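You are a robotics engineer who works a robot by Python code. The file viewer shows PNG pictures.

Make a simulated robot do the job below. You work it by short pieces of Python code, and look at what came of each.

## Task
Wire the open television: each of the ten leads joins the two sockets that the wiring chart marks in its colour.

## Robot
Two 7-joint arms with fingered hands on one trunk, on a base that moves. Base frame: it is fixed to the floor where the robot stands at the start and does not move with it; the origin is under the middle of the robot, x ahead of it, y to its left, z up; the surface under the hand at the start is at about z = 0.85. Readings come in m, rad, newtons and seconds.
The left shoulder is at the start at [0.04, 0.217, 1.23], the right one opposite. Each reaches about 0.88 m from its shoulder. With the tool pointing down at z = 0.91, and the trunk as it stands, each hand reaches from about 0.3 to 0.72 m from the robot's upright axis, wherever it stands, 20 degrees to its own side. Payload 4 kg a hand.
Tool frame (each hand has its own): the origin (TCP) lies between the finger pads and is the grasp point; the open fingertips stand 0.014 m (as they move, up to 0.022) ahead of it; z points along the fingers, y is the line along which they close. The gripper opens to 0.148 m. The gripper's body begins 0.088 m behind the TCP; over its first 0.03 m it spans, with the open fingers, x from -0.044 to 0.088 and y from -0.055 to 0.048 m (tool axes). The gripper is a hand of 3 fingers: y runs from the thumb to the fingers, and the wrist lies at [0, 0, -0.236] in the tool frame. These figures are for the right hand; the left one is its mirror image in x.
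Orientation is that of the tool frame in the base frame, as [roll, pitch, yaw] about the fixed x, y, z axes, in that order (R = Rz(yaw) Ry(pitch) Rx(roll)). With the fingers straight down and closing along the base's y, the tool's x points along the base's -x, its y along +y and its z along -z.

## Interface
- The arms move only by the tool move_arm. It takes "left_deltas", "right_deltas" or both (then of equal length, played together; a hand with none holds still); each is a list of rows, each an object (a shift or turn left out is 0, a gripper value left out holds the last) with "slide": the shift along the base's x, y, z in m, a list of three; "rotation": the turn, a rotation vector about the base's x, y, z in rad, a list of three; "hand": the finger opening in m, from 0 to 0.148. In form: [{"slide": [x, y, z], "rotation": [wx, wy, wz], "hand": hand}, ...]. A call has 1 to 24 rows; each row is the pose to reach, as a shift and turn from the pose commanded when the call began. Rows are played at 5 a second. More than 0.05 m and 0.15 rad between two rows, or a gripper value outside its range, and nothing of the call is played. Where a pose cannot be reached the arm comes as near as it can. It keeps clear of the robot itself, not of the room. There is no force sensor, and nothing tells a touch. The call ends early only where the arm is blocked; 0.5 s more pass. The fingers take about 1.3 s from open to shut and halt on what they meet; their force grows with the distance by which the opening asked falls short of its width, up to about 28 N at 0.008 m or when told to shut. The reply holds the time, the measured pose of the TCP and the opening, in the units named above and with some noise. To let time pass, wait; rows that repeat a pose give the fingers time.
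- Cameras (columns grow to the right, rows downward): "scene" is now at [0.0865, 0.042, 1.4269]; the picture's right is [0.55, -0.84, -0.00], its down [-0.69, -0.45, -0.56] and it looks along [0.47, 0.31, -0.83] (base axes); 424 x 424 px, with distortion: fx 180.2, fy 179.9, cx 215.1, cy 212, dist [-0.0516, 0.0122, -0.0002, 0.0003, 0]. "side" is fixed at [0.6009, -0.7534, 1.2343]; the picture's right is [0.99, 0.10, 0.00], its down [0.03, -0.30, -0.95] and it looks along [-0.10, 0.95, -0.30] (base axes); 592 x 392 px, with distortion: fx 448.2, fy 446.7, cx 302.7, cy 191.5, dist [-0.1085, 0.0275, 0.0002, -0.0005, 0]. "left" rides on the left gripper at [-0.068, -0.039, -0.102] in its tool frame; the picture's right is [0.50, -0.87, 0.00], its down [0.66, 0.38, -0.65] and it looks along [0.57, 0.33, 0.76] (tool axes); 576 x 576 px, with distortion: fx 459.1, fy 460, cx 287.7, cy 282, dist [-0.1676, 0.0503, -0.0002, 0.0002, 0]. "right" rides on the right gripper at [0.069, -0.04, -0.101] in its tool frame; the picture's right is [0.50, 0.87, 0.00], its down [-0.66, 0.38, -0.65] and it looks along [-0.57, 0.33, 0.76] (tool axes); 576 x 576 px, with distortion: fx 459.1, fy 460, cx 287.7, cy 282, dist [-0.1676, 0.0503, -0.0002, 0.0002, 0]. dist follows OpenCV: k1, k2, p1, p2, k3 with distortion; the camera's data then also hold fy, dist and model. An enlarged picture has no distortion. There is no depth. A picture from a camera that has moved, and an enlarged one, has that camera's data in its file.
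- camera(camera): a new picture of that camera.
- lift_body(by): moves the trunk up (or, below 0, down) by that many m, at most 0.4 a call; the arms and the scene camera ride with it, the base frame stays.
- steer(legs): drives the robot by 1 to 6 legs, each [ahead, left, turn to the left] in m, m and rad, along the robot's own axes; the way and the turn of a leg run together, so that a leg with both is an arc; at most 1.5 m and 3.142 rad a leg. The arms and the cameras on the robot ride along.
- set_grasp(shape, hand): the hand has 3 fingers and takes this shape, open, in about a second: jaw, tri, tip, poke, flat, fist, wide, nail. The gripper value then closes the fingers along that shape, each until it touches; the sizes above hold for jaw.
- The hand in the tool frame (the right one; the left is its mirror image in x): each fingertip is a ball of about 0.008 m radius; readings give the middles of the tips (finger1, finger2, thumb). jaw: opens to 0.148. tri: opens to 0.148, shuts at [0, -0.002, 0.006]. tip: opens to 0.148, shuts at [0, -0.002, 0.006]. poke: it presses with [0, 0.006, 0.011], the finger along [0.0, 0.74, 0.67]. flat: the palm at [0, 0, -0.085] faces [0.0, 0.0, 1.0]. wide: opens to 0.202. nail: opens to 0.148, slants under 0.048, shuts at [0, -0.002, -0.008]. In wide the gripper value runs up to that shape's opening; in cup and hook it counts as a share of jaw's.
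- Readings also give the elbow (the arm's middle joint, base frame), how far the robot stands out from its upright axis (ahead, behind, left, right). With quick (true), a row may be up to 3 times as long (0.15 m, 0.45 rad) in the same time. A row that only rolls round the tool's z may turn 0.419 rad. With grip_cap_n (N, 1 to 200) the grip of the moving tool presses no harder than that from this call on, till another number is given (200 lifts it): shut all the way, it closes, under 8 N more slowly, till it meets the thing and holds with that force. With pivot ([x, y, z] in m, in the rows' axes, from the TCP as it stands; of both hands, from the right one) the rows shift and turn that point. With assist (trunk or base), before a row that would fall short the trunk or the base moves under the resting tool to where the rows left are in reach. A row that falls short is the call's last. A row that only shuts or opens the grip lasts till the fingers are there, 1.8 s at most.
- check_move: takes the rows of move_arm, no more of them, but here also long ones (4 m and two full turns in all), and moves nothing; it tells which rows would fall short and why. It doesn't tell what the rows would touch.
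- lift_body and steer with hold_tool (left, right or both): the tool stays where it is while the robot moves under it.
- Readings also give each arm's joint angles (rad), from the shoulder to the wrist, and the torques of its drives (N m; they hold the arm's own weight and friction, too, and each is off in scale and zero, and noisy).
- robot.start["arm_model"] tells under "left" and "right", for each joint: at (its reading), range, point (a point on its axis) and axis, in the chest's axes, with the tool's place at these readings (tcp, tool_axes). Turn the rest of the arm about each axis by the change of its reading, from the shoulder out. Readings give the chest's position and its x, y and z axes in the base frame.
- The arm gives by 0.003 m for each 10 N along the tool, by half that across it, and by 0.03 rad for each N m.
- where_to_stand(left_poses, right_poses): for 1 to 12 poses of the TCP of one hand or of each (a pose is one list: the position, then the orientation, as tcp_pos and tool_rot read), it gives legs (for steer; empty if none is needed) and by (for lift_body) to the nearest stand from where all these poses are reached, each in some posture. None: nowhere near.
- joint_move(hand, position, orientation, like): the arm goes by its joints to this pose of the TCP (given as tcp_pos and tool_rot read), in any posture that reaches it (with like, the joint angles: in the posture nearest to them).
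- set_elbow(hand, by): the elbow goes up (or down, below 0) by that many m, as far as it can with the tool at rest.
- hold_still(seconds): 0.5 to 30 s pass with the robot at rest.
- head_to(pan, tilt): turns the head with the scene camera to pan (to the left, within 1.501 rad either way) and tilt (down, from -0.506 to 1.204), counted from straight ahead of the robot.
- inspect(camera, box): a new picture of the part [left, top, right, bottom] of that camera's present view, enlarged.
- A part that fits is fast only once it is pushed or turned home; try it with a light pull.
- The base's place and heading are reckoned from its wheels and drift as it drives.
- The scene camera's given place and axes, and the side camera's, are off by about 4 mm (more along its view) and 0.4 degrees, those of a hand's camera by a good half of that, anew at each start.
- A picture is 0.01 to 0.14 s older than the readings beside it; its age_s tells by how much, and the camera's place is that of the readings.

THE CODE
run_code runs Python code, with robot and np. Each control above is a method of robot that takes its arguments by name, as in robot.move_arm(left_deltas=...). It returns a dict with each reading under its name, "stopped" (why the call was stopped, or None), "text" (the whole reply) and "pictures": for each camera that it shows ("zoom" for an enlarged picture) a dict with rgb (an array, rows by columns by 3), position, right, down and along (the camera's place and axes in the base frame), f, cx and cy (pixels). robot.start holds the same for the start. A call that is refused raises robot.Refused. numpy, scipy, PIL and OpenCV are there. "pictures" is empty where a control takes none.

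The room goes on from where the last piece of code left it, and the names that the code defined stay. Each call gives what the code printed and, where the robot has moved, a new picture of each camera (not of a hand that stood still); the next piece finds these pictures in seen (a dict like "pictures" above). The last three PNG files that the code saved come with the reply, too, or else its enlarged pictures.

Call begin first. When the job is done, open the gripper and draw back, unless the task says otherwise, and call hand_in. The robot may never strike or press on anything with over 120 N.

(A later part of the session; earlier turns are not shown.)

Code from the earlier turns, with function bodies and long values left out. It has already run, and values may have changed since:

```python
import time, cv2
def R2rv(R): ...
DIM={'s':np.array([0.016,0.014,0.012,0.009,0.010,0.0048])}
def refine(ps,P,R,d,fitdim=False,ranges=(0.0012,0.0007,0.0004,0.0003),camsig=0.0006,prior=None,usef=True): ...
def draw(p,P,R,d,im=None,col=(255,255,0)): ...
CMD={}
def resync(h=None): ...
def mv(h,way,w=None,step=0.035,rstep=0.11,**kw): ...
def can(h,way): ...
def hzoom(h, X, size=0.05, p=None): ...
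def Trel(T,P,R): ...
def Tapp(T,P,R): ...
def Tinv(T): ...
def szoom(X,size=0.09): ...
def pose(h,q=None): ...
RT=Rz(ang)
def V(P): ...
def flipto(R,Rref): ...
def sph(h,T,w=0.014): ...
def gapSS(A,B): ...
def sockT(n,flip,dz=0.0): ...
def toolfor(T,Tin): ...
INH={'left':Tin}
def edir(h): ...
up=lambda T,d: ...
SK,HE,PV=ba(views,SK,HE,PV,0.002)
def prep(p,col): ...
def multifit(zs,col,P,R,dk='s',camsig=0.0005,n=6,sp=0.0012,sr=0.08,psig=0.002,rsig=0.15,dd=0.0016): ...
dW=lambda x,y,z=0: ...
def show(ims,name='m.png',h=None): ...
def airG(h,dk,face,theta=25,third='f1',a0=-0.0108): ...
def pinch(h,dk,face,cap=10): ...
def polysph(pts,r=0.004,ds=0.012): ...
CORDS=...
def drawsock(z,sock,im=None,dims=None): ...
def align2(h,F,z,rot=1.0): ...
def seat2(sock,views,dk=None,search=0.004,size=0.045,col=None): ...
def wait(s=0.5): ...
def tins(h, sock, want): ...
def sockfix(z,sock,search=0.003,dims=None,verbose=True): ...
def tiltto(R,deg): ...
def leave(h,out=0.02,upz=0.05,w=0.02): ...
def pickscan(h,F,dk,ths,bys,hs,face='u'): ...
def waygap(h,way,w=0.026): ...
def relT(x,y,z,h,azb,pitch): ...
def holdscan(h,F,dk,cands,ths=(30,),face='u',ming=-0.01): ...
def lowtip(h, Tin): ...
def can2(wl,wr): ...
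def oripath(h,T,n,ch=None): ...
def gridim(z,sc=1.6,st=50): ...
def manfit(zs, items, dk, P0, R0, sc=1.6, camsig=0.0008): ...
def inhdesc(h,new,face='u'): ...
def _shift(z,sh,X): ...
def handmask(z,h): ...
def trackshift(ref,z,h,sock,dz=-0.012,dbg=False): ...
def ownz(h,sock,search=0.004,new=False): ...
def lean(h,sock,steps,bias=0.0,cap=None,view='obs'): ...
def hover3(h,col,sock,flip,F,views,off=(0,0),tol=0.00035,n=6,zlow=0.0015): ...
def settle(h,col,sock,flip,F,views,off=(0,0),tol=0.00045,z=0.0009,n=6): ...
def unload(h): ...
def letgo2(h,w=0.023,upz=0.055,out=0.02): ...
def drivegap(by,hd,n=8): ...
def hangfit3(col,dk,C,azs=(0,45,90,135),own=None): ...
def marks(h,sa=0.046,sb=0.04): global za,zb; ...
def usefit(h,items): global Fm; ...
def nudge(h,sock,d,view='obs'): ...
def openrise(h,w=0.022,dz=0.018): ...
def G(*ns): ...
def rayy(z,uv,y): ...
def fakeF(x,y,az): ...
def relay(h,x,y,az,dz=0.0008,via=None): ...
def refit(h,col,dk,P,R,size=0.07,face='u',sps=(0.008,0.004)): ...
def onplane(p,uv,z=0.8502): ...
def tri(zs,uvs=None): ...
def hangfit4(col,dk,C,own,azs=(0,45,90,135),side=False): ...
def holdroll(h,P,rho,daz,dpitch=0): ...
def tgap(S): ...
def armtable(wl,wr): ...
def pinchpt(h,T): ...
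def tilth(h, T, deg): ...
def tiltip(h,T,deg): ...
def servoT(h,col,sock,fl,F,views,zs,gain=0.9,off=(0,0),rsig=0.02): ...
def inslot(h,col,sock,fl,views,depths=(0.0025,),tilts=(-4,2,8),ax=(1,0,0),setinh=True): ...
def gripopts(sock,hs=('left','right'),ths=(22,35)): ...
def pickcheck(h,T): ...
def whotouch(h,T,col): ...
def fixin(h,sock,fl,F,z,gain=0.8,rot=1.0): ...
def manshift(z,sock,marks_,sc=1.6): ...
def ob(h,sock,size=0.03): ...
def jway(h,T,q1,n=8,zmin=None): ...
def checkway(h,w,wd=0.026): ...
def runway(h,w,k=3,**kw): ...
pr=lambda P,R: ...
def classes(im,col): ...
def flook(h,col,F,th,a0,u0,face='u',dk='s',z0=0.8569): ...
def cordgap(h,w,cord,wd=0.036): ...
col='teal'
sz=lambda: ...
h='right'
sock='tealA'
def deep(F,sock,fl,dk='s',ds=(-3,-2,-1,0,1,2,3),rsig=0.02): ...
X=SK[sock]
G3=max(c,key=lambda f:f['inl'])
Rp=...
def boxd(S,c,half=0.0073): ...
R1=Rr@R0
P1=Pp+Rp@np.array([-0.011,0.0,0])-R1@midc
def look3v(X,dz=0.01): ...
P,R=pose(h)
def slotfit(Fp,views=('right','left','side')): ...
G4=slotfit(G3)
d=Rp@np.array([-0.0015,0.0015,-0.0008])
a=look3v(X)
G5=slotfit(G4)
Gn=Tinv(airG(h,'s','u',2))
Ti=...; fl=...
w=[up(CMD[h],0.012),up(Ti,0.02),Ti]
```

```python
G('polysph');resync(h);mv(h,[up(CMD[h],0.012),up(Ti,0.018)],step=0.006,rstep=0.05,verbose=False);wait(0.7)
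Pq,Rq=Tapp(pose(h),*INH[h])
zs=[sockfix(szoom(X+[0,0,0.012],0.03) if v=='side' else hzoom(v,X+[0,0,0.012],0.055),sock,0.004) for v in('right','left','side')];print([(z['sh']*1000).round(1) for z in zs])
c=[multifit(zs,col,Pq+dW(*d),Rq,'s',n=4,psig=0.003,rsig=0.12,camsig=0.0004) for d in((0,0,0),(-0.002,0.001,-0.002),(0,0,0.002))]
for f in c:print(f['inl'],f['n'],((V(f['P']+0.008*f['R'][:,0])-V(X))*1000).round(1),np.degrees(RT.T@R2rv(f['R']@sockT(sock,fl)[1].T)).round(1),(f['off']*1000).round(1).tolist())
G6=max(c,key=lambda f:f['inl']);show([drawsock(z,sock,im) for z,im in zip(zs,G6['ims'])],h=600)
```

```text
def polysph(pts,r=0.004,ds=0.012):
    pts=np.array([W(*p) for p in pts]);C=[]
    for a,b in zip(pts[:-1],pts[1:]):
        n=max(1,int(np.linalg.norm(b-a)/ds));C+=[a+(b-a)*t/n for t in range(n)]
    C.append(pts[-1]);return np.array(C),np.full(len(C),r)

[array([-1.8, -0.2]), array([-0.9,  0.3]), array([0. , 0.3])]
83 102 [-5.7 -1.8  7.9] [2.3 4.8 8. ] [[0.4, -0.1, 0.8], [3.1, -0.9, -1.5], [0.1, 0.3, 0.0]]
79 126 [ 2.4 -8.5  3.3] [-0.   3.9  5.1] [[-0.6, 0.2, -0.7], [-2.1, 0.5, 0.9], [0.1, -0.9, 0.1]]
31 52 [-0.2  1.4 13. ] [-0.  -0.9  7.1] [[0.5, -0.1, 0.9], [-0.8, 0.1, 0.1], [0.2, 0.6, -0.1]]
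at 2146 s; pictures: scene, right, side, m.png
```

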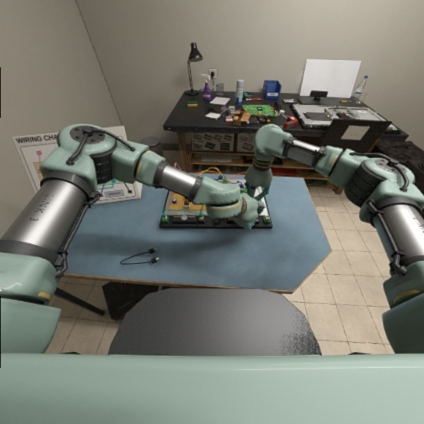

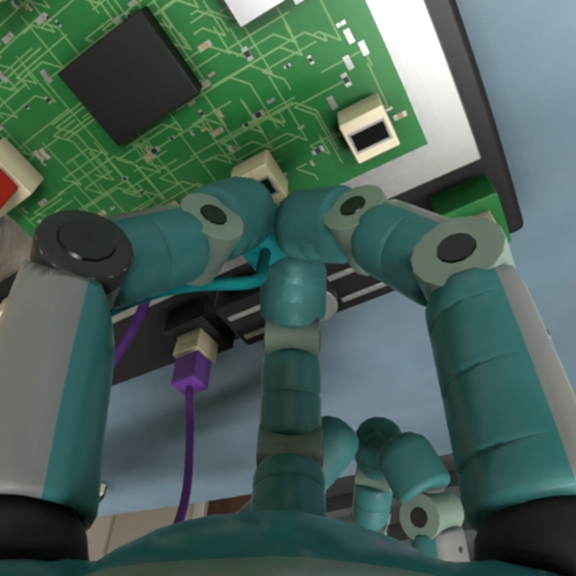

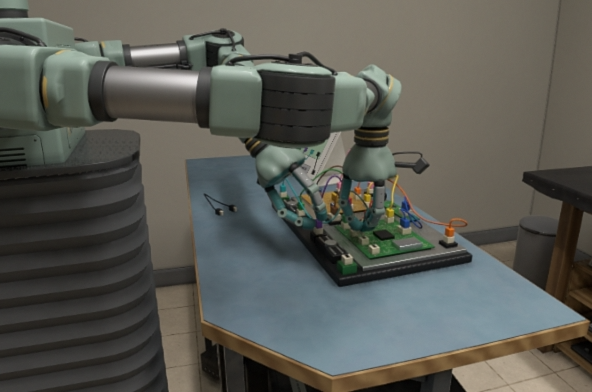

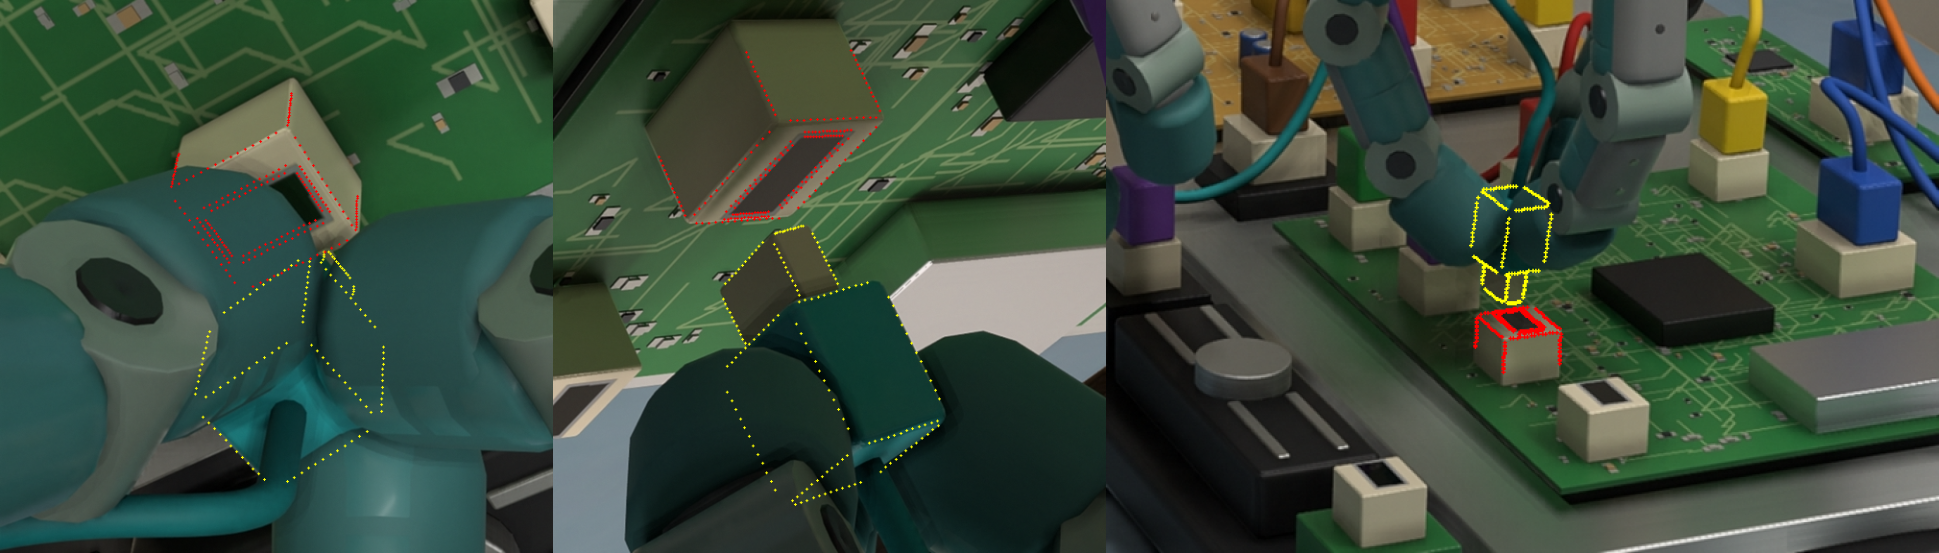

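```python
CORDS['teal']=polysph([(0.528,0.0896,0.917),(0.528,0.0896,0.935),(0.522,0.04,0.93),(0.52,-0.05,0.915),(0.53,-0.105,0.90),(0.57,-0.115,0.95),(0.59,-0.15,0.985),(0.595,-0.2,0.985)])
pr=lambda P_,R_:np.r_[(P_-G6['P'])/0.003,R2rv(R_@G6['R'].T)/0.2]
G7=refine(zs,G6['P'],G6['R'],DIM['s'],fitdim=True,camsig=0.0003,prior=pr);print(G7['inl'],G7['n'],G7['d']*1000,((V(G7['P']+0.008*G7['R'][:,0])-V(X))*1000).round(1),np.degrees(RT.T@R2rv(G7['R']@sockT(sock,fl)[1].T)).round(1),(G7['off']*1000).round(1).tolist())
up3=lambda im,b,k:cv2.resize(im[b[1]:b[3],b[0]:b[2]],None,fx=k,fy=k,interpolation=cv2.INTER_CUBIC)
show([up3(zs[2]['rgb'],(230,120,350,290),5),up3(draw(zs[2],G7['P']+G7['off'][2],G7['R'],G7['d']),(230,120,350,290),5) if draw(zs[2],G7['P'],G7['R'],G7['d']).shape==zs[2]['rgb'].shape else draw(zs[2],G7['P']+G7['off'][2],G7['R'],G7['d']),draw(zs[1],G7['P']+G7['off'][1],G7['R'],G7['d'])],h=750)
```

```text
94 109 [16.511  11.9889 10.1556  7.5723  9.687   4.9792] [-5.7 -1.7  7.5] [1.9 5.2 8.6] [[0.6, 0.1, 1.0], [2.0, -0.8, -0.9], [0.1, -0.3, 0.2]]
at 2146 s; pictures: m.png
```

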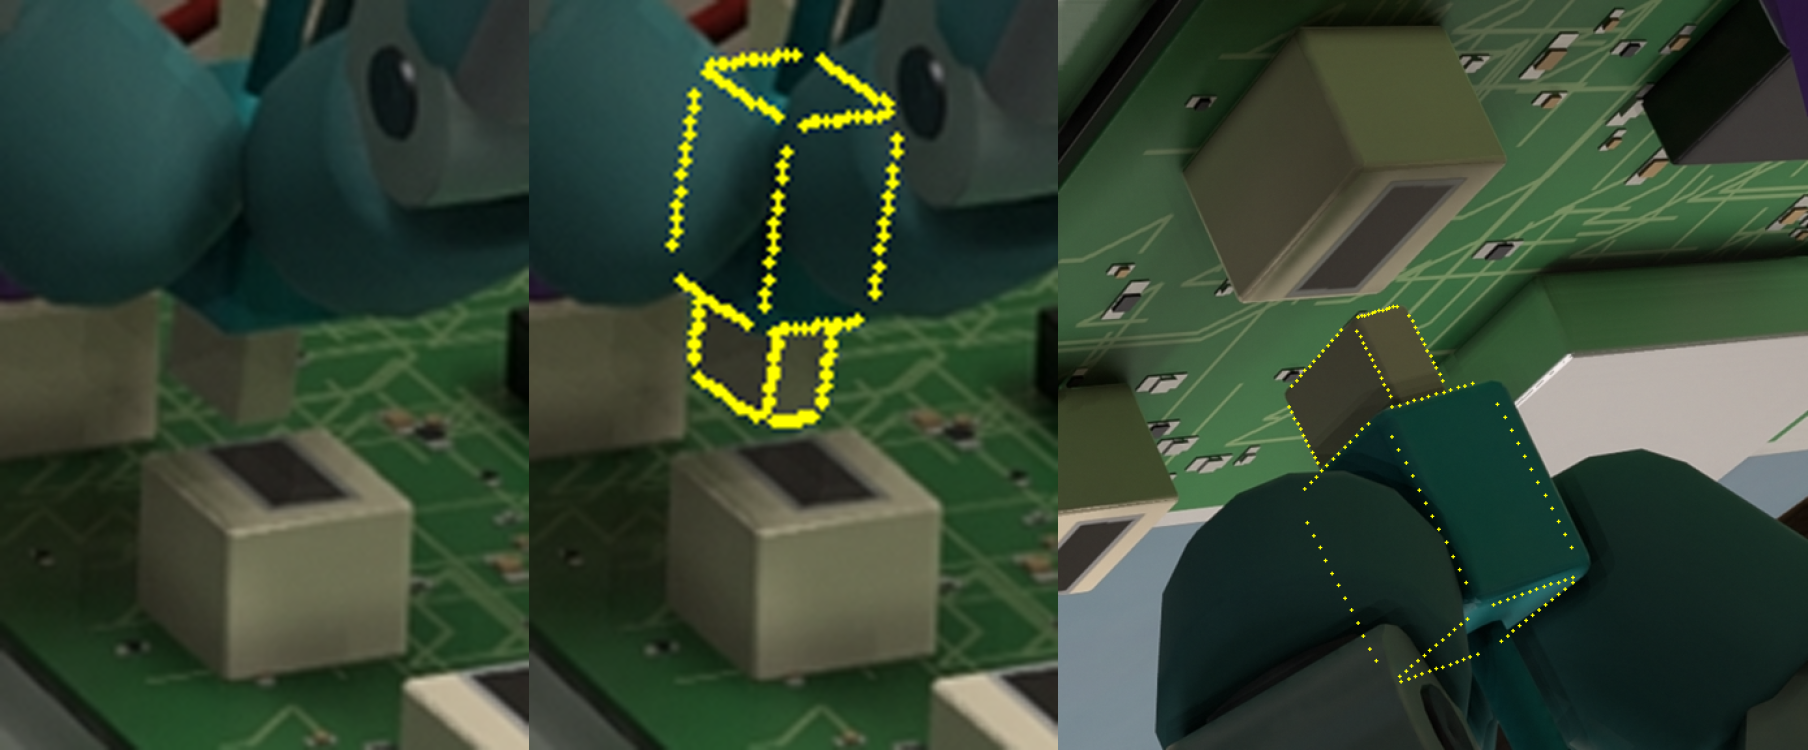

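```python
z=zs[0];dl=z['sh'][0]*np.array(z['right'])+z['sh'][1]*np.array(z['down']);INH[h]=Trel(z['tool'],G6['P']+G6['offp'][0]+dl,G6['R']);print(lowtip(h,INH[h]))
def mk(G_,zs):
    G_['zs']=zs;G_['tool']=zs[0]['tool'];G_['tip']=G_['P']+0.008*G_['R'][:,0];G_['e']=G_['tip']-SK[sock];G_['rv']=R2rv(G_['R']@sockT(sock,fl)[1].T);return G_
mk(G6,zs)
def meas4(pred,views=('right','left','side'),n=3,rsig=0.06,dk='s'):
    zs=[sockfix(szoom(X+[0,0,0.008],0.03) if v=='side' else hzoom(v,X+[0,0,0.008],0.05),sock,0.004) for v in views]
    c=[multifit(zs,col,pred[0]+dW(*d),pred[1],dk,n=n,psig=0.002,rsig=rsig,camsig=0.0004,sr=0.04) for d in((0,0,0),(0,0,0.0012),(0,0,-0.0012))]
    G_=mk(max(c,key=lambda f:f['inl']),zs);print([f['inl'] for f in c],'tip',(RT.T@G_['e']*1000).round(1),'rot',np.degrees(RT.T@G_['rv']).round(1),[(z['sh']*1000).round(1).tolist() for z in zs],(G_['off']*1000).round(1).tolist())
    G_['ims']=[drawsock(z,sock,im) for z,im in zip(zs,G_['ims'])];G_['raw']=[z['rgb'] for z in zs];return G_
def predict(Fp):
    # carry the last fit along with the measured motion of the tool
    return Tapp(pose(h),*Trel(Fp['tool'],Fp['P'],Fp['R']))
align2(h,G6,0.006,rot=0.95);F=meas4(predict(G6),views=('left','side'));F['tool']=pose(h)
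sc=lambda im:cv2.resize(im[110:290,215:385],None,fx=3.3,fy=3.3,interpolation=cv2.INTER_CUBIC)
show([F['ims'][0],sc(F['ims'][1]),sc(F['raw'][1])],h=600)
```

```text
[[-16.6  14.2   1.8]
 [-12.2   2.3  11.4]
 [-16.1   4.1 -11.2]]
[76, 71, 69] tip [-0.8 -0.2  6.3] rot [0.6 0.3 0.5] [[-0.9, 0.4], [0.0, 0.3]] [[0.6, -0.3, -0.5], [0.1, 0.6, -0.0]]
at 2148 s; pictures: scene, right, side, m.png
```

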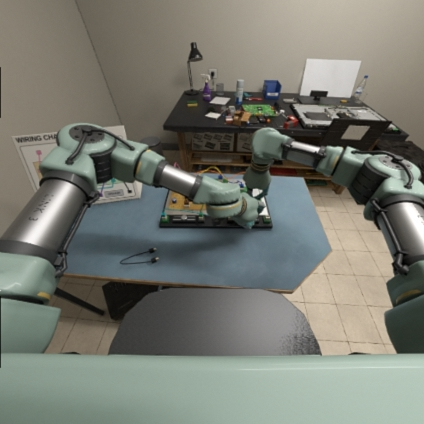

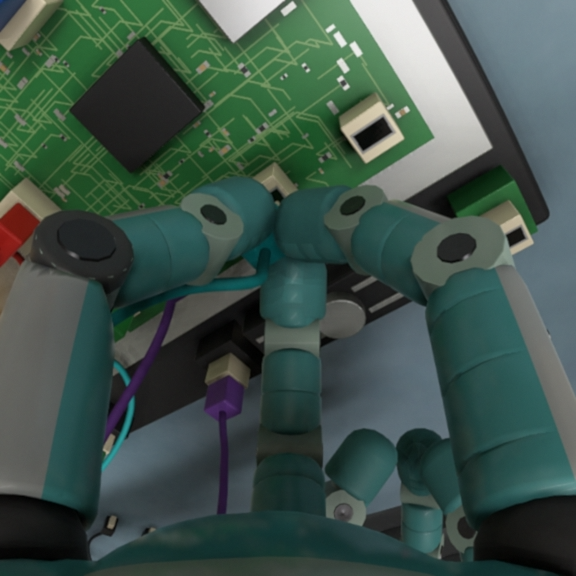

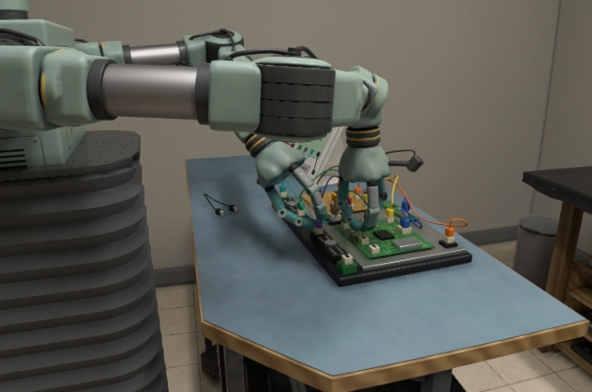

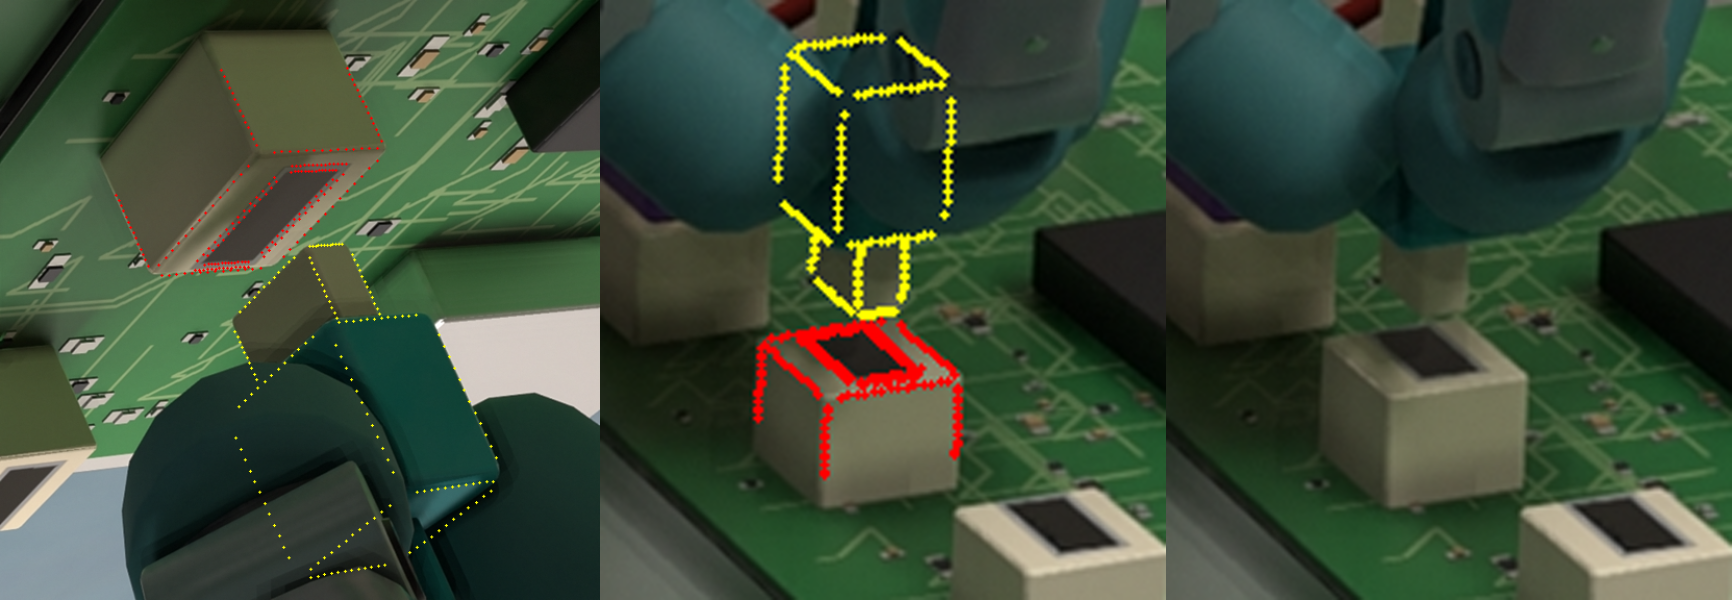

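```python
def step4(F,z,gain=0.9,rot=0):
    G_=dict(F);G_['e']=F['e']*[gain,gain,1];align2(h,G_,z,rot=rot);F2=meas4(predict(F),views=('left','side'),rsig=0.03);F2['tool']=pose(h);return F2
F=step4(F,0.0025)
for k in range(4):
    if np.linalg.norm(F['e'][:2])<0.0005 and F['e'][2]<0.002:break
    F=step4(F,0.0012,0.7)
show([F['ims'][0],sc(F['ims'][1]),sc(F['raw'][1])],h=600)
```

```text
[68, 64, 48] tip [ 0.6 -0.5  2. ] rot [-1.   1.4 -0.4] [[-1.0, 0.3], [0.0, 0.3]] [[4.9, -1.2, -2.2], [-0.0, -0.9, 0.5]]
[61, 59, 59] tip [ 3.6 -3.1 -0.8] rot [-4.3 -4.1 -0.1] [[-0.8, 0.4], [0.0, 0.3]] [[1.2, -0.3, -0.4], [0.0, 0.9, -0.5]]
[60, 61, 62] tip [-0.6  0.1 -0.5] rot [ 0.7 -1.4  1.8] [[-0.8, 0.5], [0.0, 0.0]] [[-4.1, 1.0, 1.7], [0.1, -0.4, 0.2]]
[62, 55, 55] tip [ 0.4 -0.3 -1.4] rot [-1.2 -4.2 -0.5] [[-0.8, 0.4], [0.0, 0.3]] [[1.3, -0.0, 0.1], [-0.4, -1.7, 0.1]]
[75, 73, 74] tip [-2.7  1.2  7.2] rot [ 0.9 -0.9 -0.2] [[-0.9, 0.4], [0.0, 0.3]] [[0.2, -0.1, -0.1], [0.1, 1.2, -0.4]]
at 2153 s; pictures: scene, side, m.png
```

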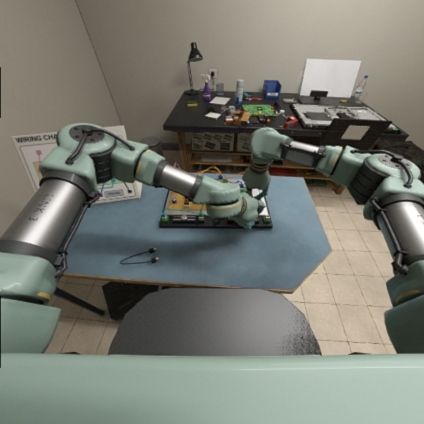

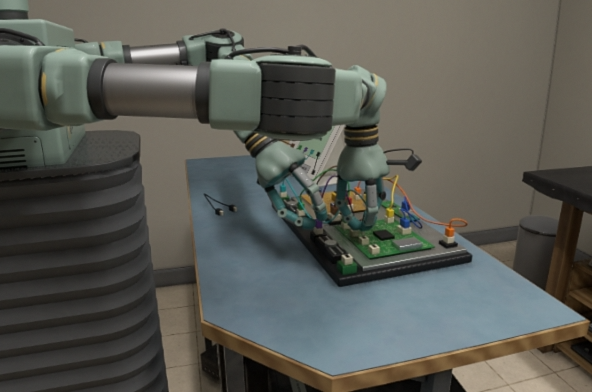

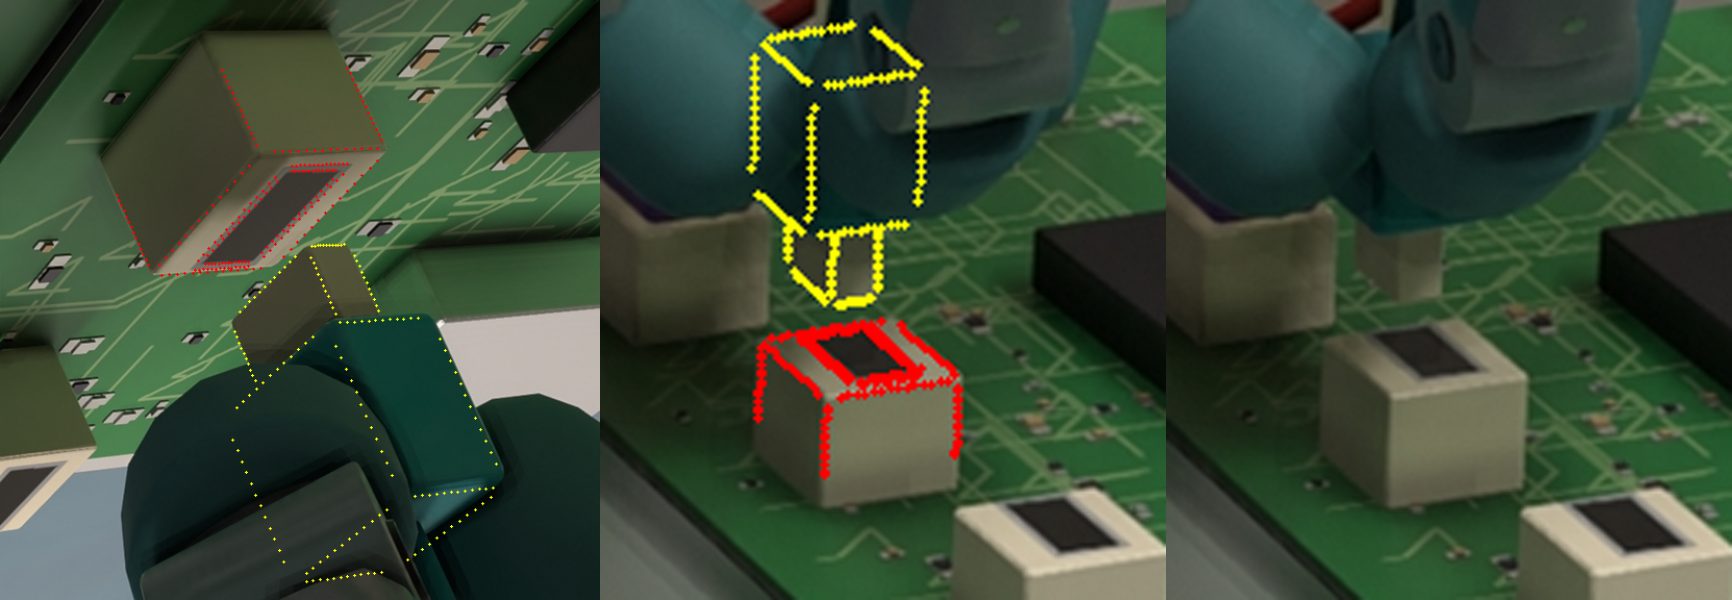

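```python
def meas5(pred,views=('left','side'),dk='s'):
    zs=[sockfix(szoom(X+[0,0,0.008],0.03) if v=='side' else hzoom(v,X+[0,0,0.008],0.05),sock,0.004) for v in views]
    for z in zs:prep(z,col)
    P0,R0=pred;pr=lambda P_,R_:np.r_[(P_-P0)/0.0008,R2rv(R_@R0.T)/0.004]
    c=[refine(zs,P0+dW(*d)*1e-3,R0,DIM[dk],camsig=0.0003,prior=pr,ranges=(0.0009,0.0006,0.0004,0.0003)) for d in((0,0,0),(0,0,.8),(0,0,-.8),(.7,0,0),(-.7,0,0),(0,.7,0),(0,-.7,0))]
    G_=mk(max(c,key=lambda f:f['inl']-3*np.linalg.norm(f['P']-P0)*1e3),zs);G_['tool']=pose(h)
    print([f['inl'] for f in c],'tip',(RT.T@G_['e']*1000).round(1),'pred',(RT.T@(P0+0.008*R0[:,0]-X)*1000).round(1),'rot',np.degrees(RT.T@G_['rv']).round(1),(G_['off']*1000).round(1).tolist())
    G_['ims']=[drawsock(z,sock,draw(z,G_['P']+o,G_['R'],DIM[dk])) for z,o in zip(zs,G_['off'])];G_['raw']=[z['rgb'] for z in zs];return G_
F0=F;resync(h);G_=dict(F);align2(h,G_,0.004,rot=0);F=meas5(predict(F0));show([F['ims'][0],sc(F['ims'][1]),sc(F['raw'][1])],h=600)
```

```text
[50, 47, 49, 54, 61, 67, 47] tip [-0.   0.6  4.2] pred [ 0.9 -0.2  3.9] rot [ 0.9 -0.6 -0.2] [[3.6, -0.8, -1.5], [-0.1, -0.8, 0.4]]
at 2154 s; pictures: scene, side, m.png
```

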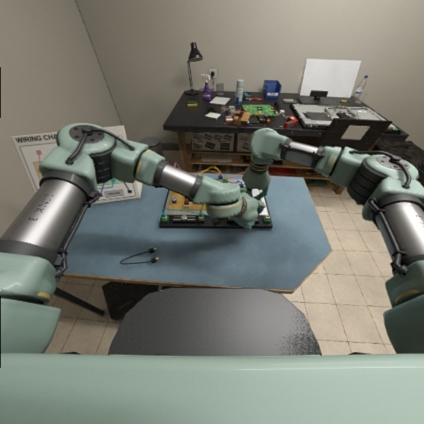

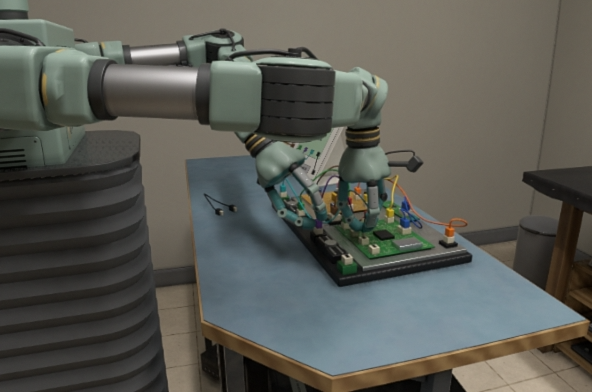

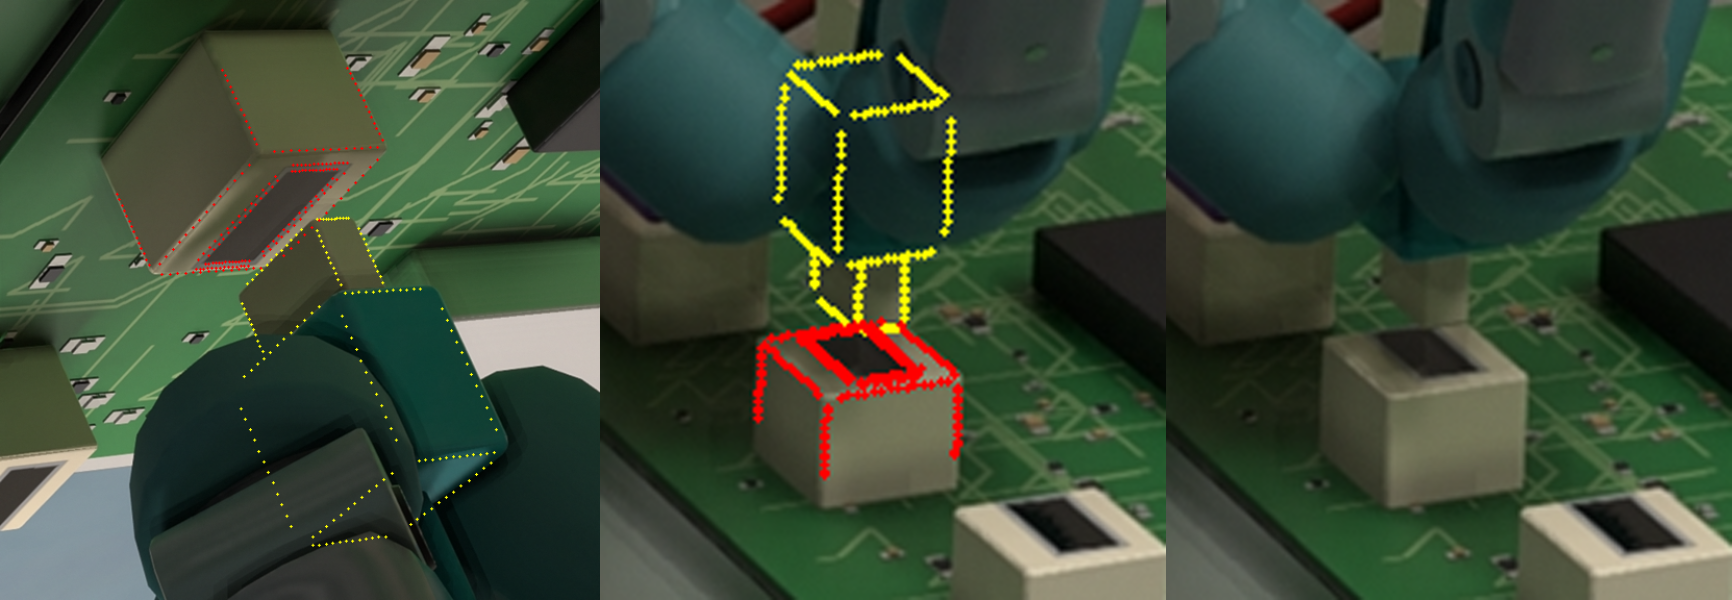

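```python
F0=F;a=nudge(h,sock,(0.0002,-0.0006,-0.0026));F=meas5(predict(F0));show([F['ims'][0],F['raw'][0],sc(F['raw'][1])],h=600)
```

```text
tool above seat 8.9 true lag -0.6 lat [0.7 1.7]
[56, 44, 32, 54, 49, 53, 60] tip [0.6 0.2 0.8] pred [0.2 1.9 1.1] rot [ 0.7 -0.5 -0.2] [[4.0, -1.0, -1.8], [0.1, 0.4, -0.1]]
at 2155 s; pictures: scene, right, side, m.png
```

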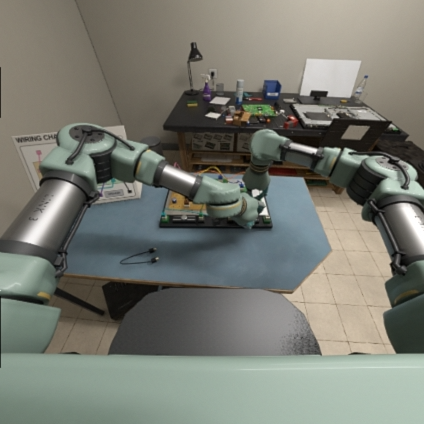

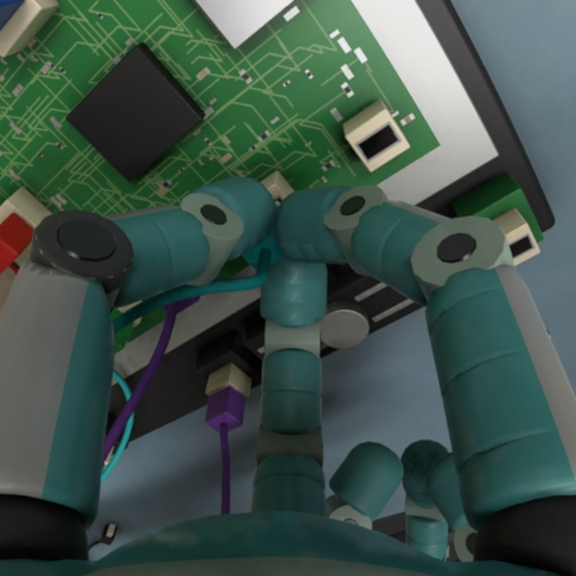

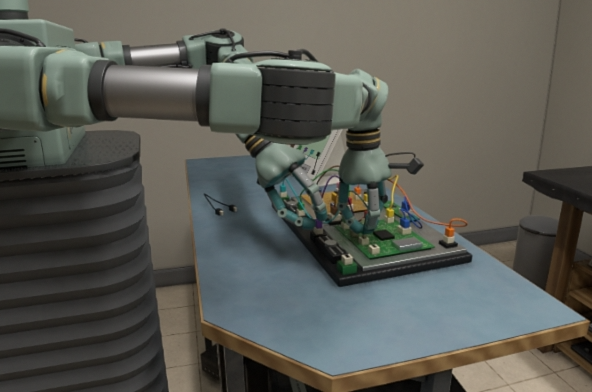

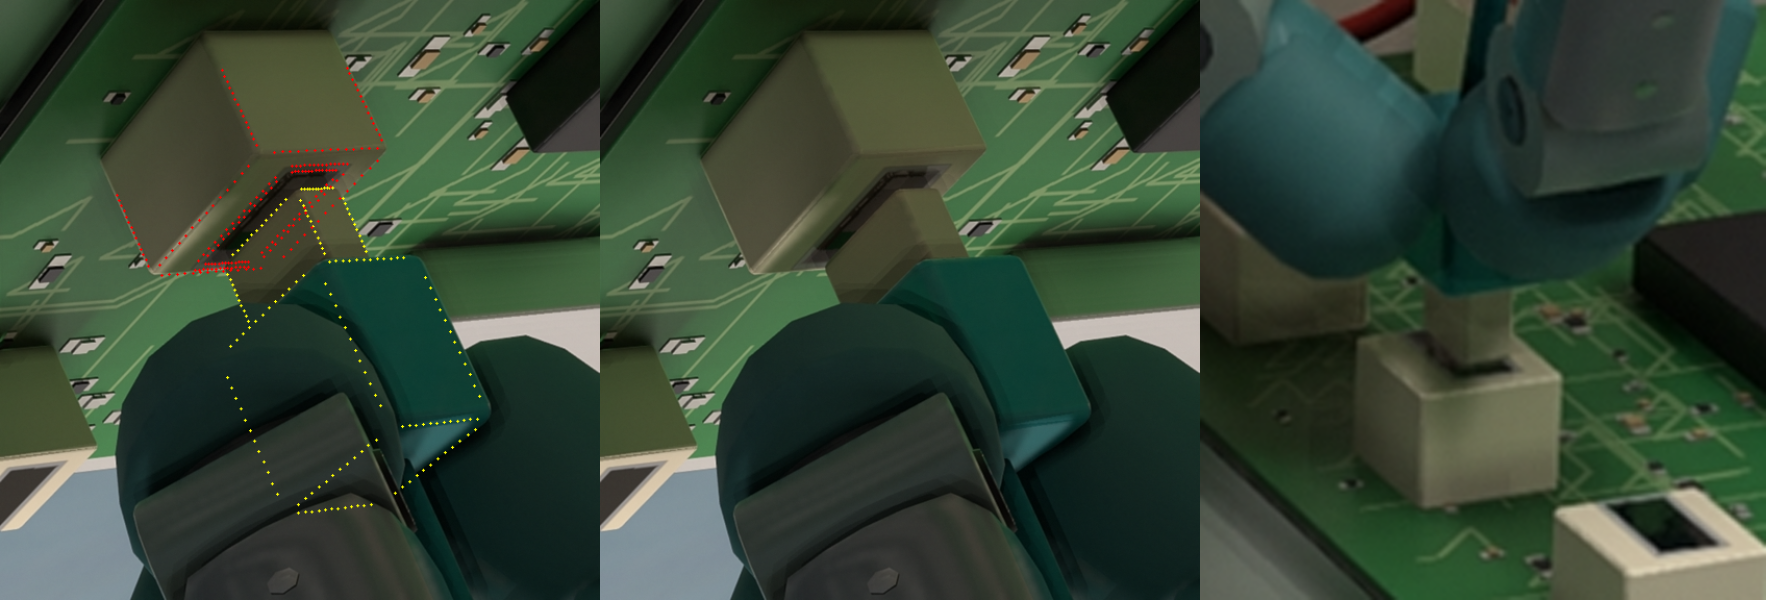

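```python
sz=lambda:sc(szoom(X+[0,0,0.008],0.03)['rgb'])
resync(h);a=nudge(h,sock,(-0.0005,-0.0001,-0.0018));s1=sz();b=nudge(h,sock,(0,0,-0.0014));show([a,s1,b,sz()],h=480)
```

```text
tool above seat 7.0 true lag -0.1 lat [-2.  -1.6]
tool above seat 5.7 true lag 0.0 lat [-1.2 -0.4]
at 2157 s; pictures: scene, side, m.png
```

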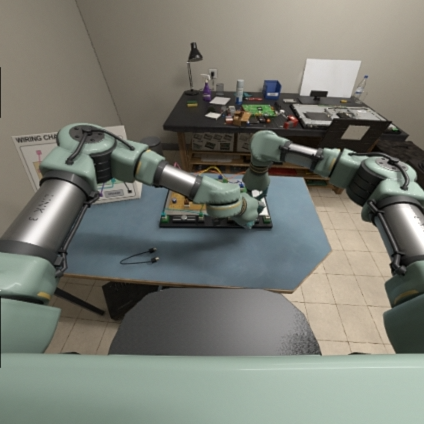

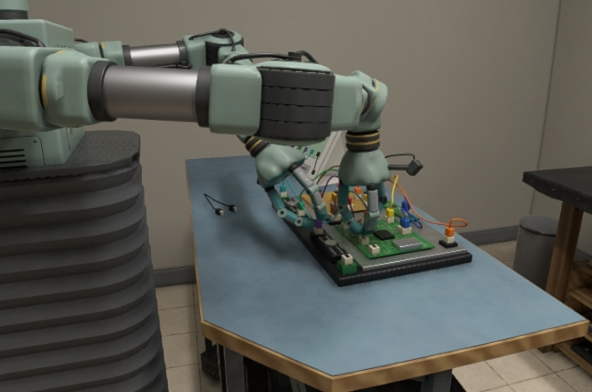

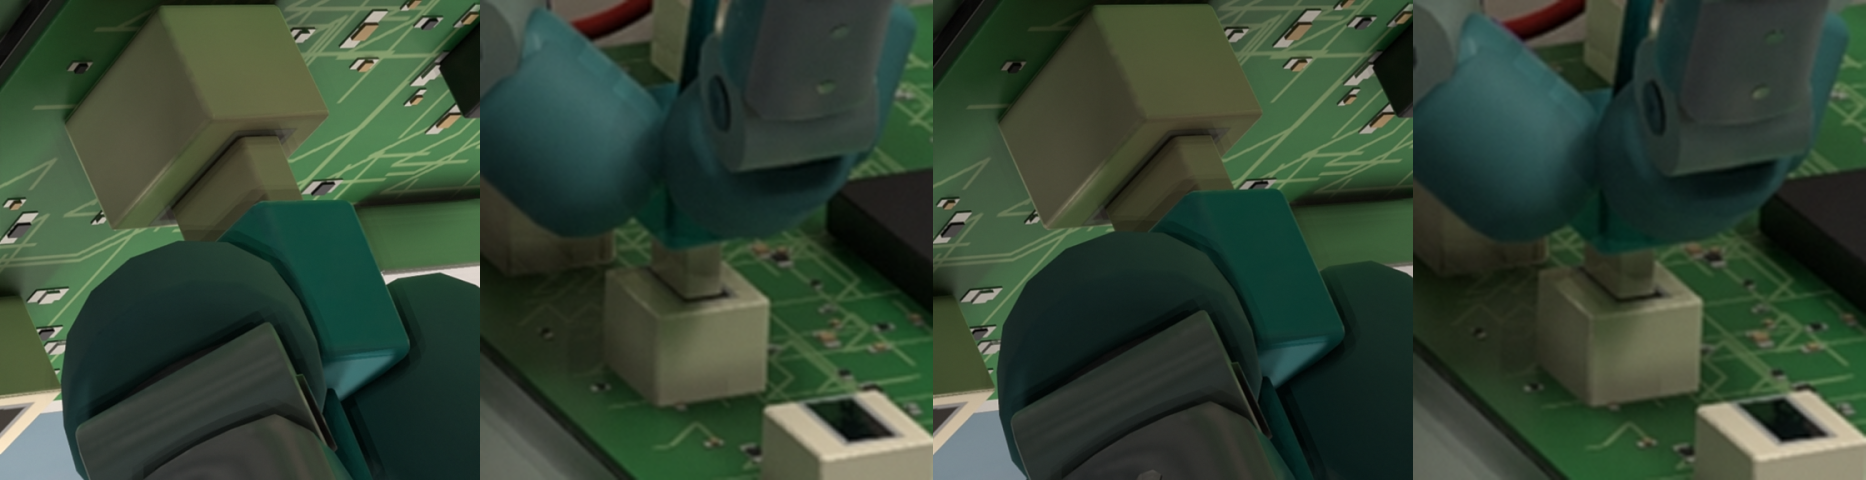

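```python
ims=lean(h,sock,(0.002,0.0015,0.0015),cap=12);show(ims+[sz()],h=480)
```

```text
tool above seat 5.6 true lag 1.9 lat [0.4 0.1] [4.2 1.4 2.3]
tool above seat 5.1 true lag 2.9 lat [0.7 0. ] [4.7 1.7 2.7]
tool above seat 4.8 true lag 4.1 lat [ 0.  -0.7] [3.7 1.7 2.9]
at 2161 s; pictures: scene, side, m.png
```

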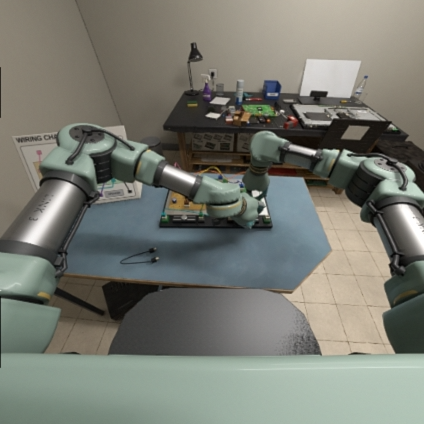

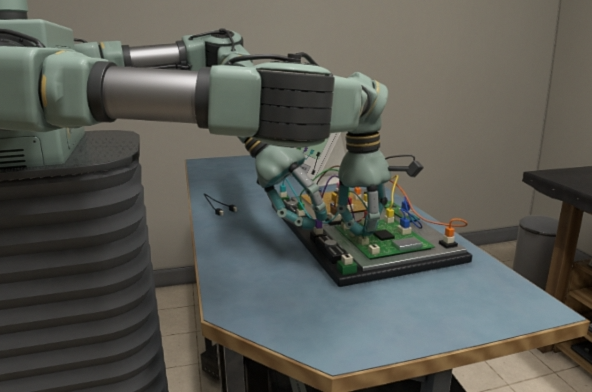

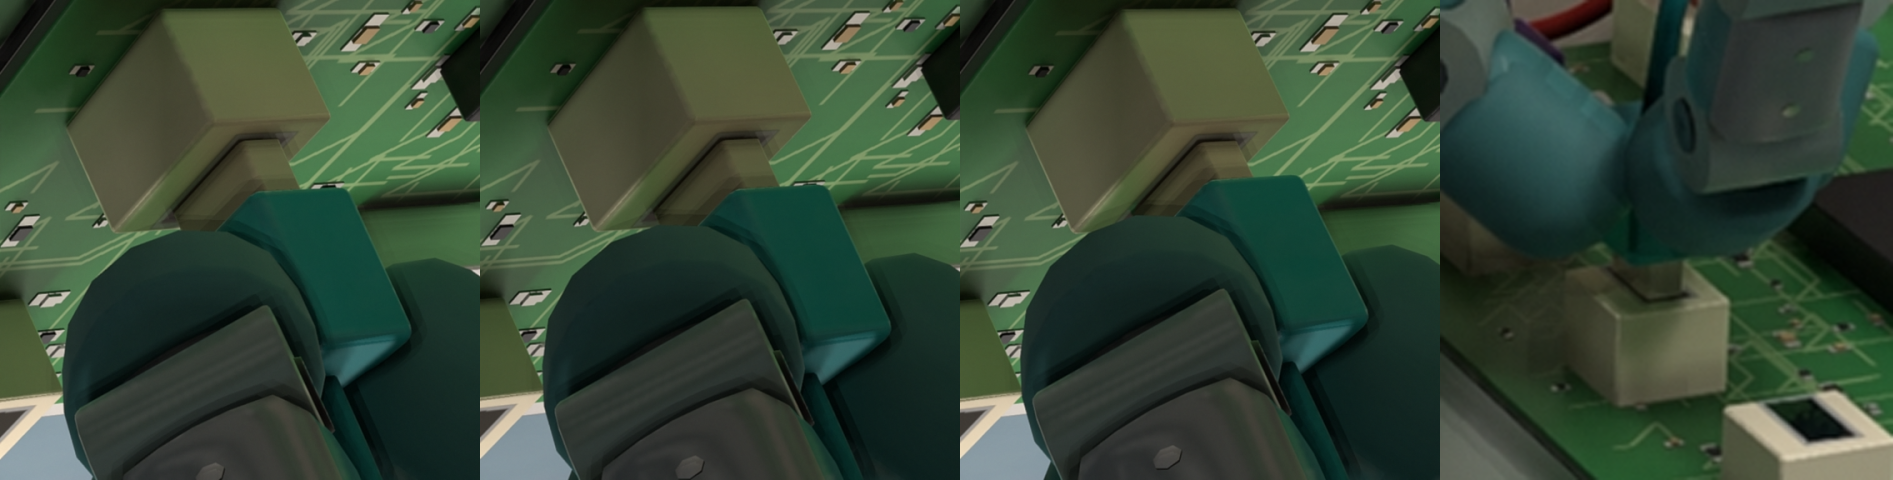

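```python
ims=lean(h,sock,(0.0015,0.002,0.002));show(ims+[sz()],h=480)
```

```text
tool above seat 3.1 true lag 3.9 lat [ 0.2 -0.1] [3.7 1.7 2.9]
tool above seat 0.6 true lag 3.4 lat [-0.6 -1.9] [3.4 2.8 3.5]
tool above seat -1.0 true lag 3.8 lat [-0.3  0.4] [4.2 2.1 2. ]
at 2165 s; pictures: scene, right, side, m.png
```

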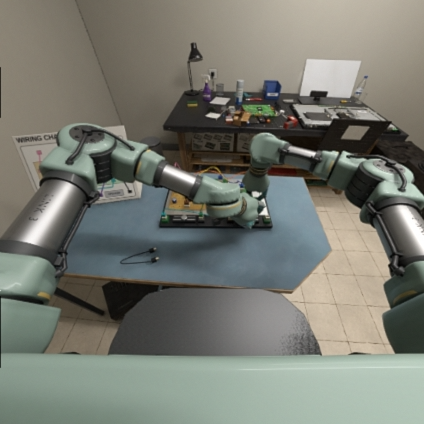

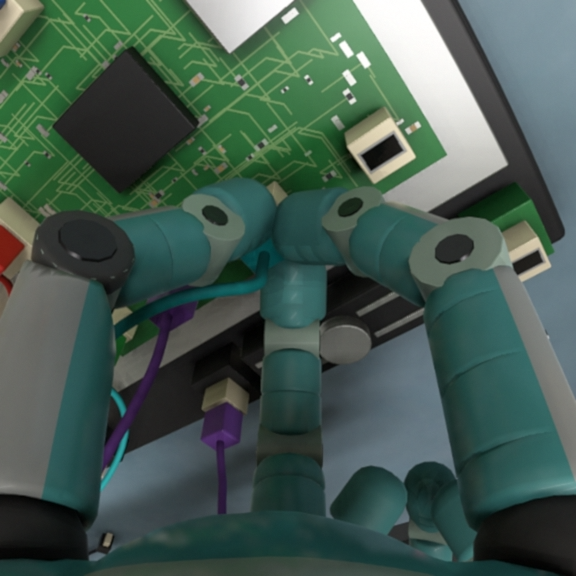

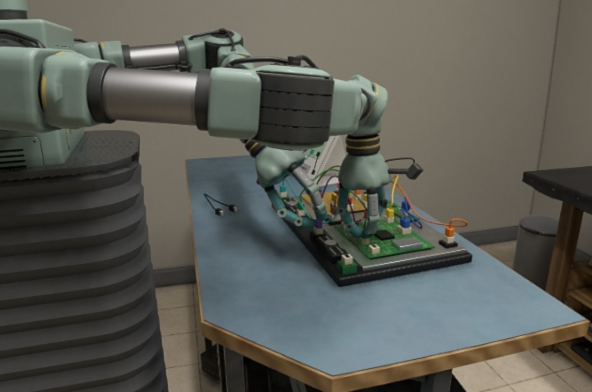

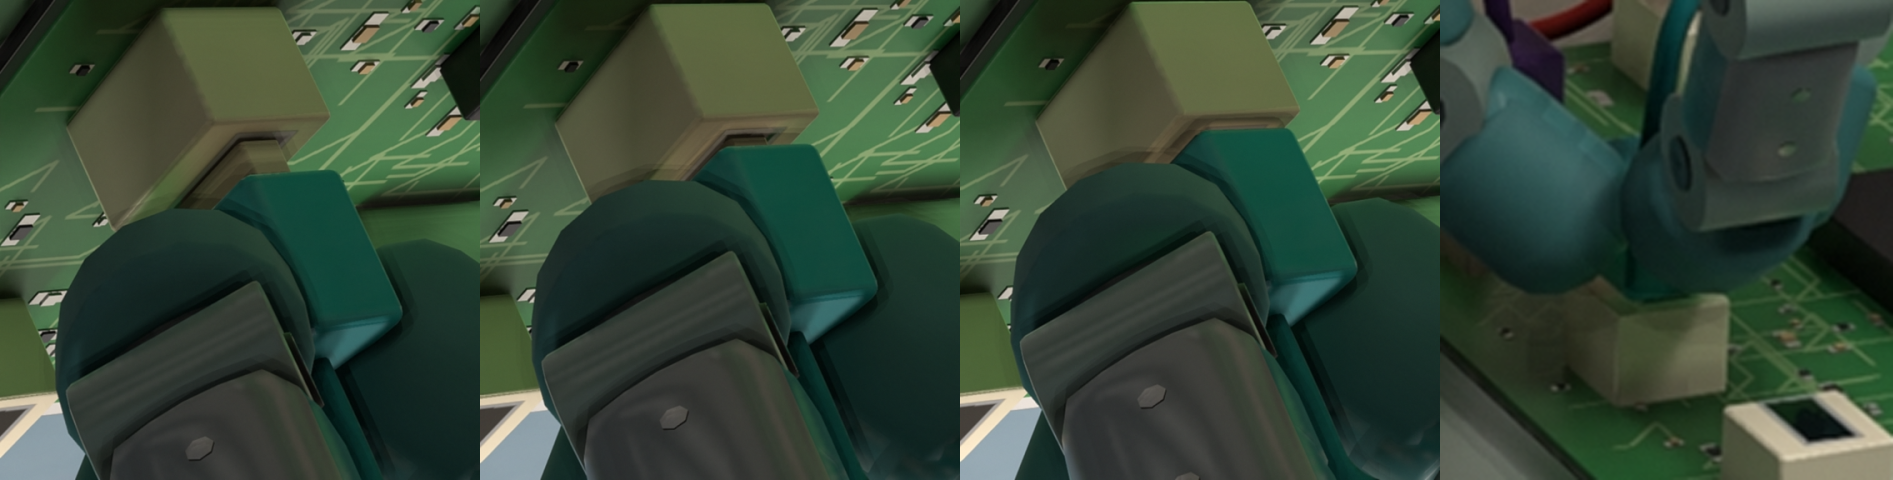

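```python
ims=lean(h,sock,(0.0015,0.001));openrise(h,w=0.024,dz=0.022);S=seat2('tealA',('left','side'));show([ims[-1],S['raw'][0],S['ims'][0],sz()],h=480)
```

```text
tool above seat -1.4 true lag 4.9 lat [ 0.8 -1.3] [4.2 2.1 2. ]
right at [0.6422 0.0268 0.915 ] err mm [ 1.3 -0.8  5.9] deg [0.2 0.  0. ] w 0.0084
tool above seat -1.6 true lag 5.7 lat [ 0.9 -1.4] [4.2 2.1 2. ]
left over lag [ 1.  -0.5  1.2]
seat tealA [-0.   0.7  2.9] tilt [-0.7 -0.5  1.2] inl 62/90 [[-1.1, -1.0], [0.0, 1.0]]
at 2172 s; pictures: scene, right, side, m.png
```

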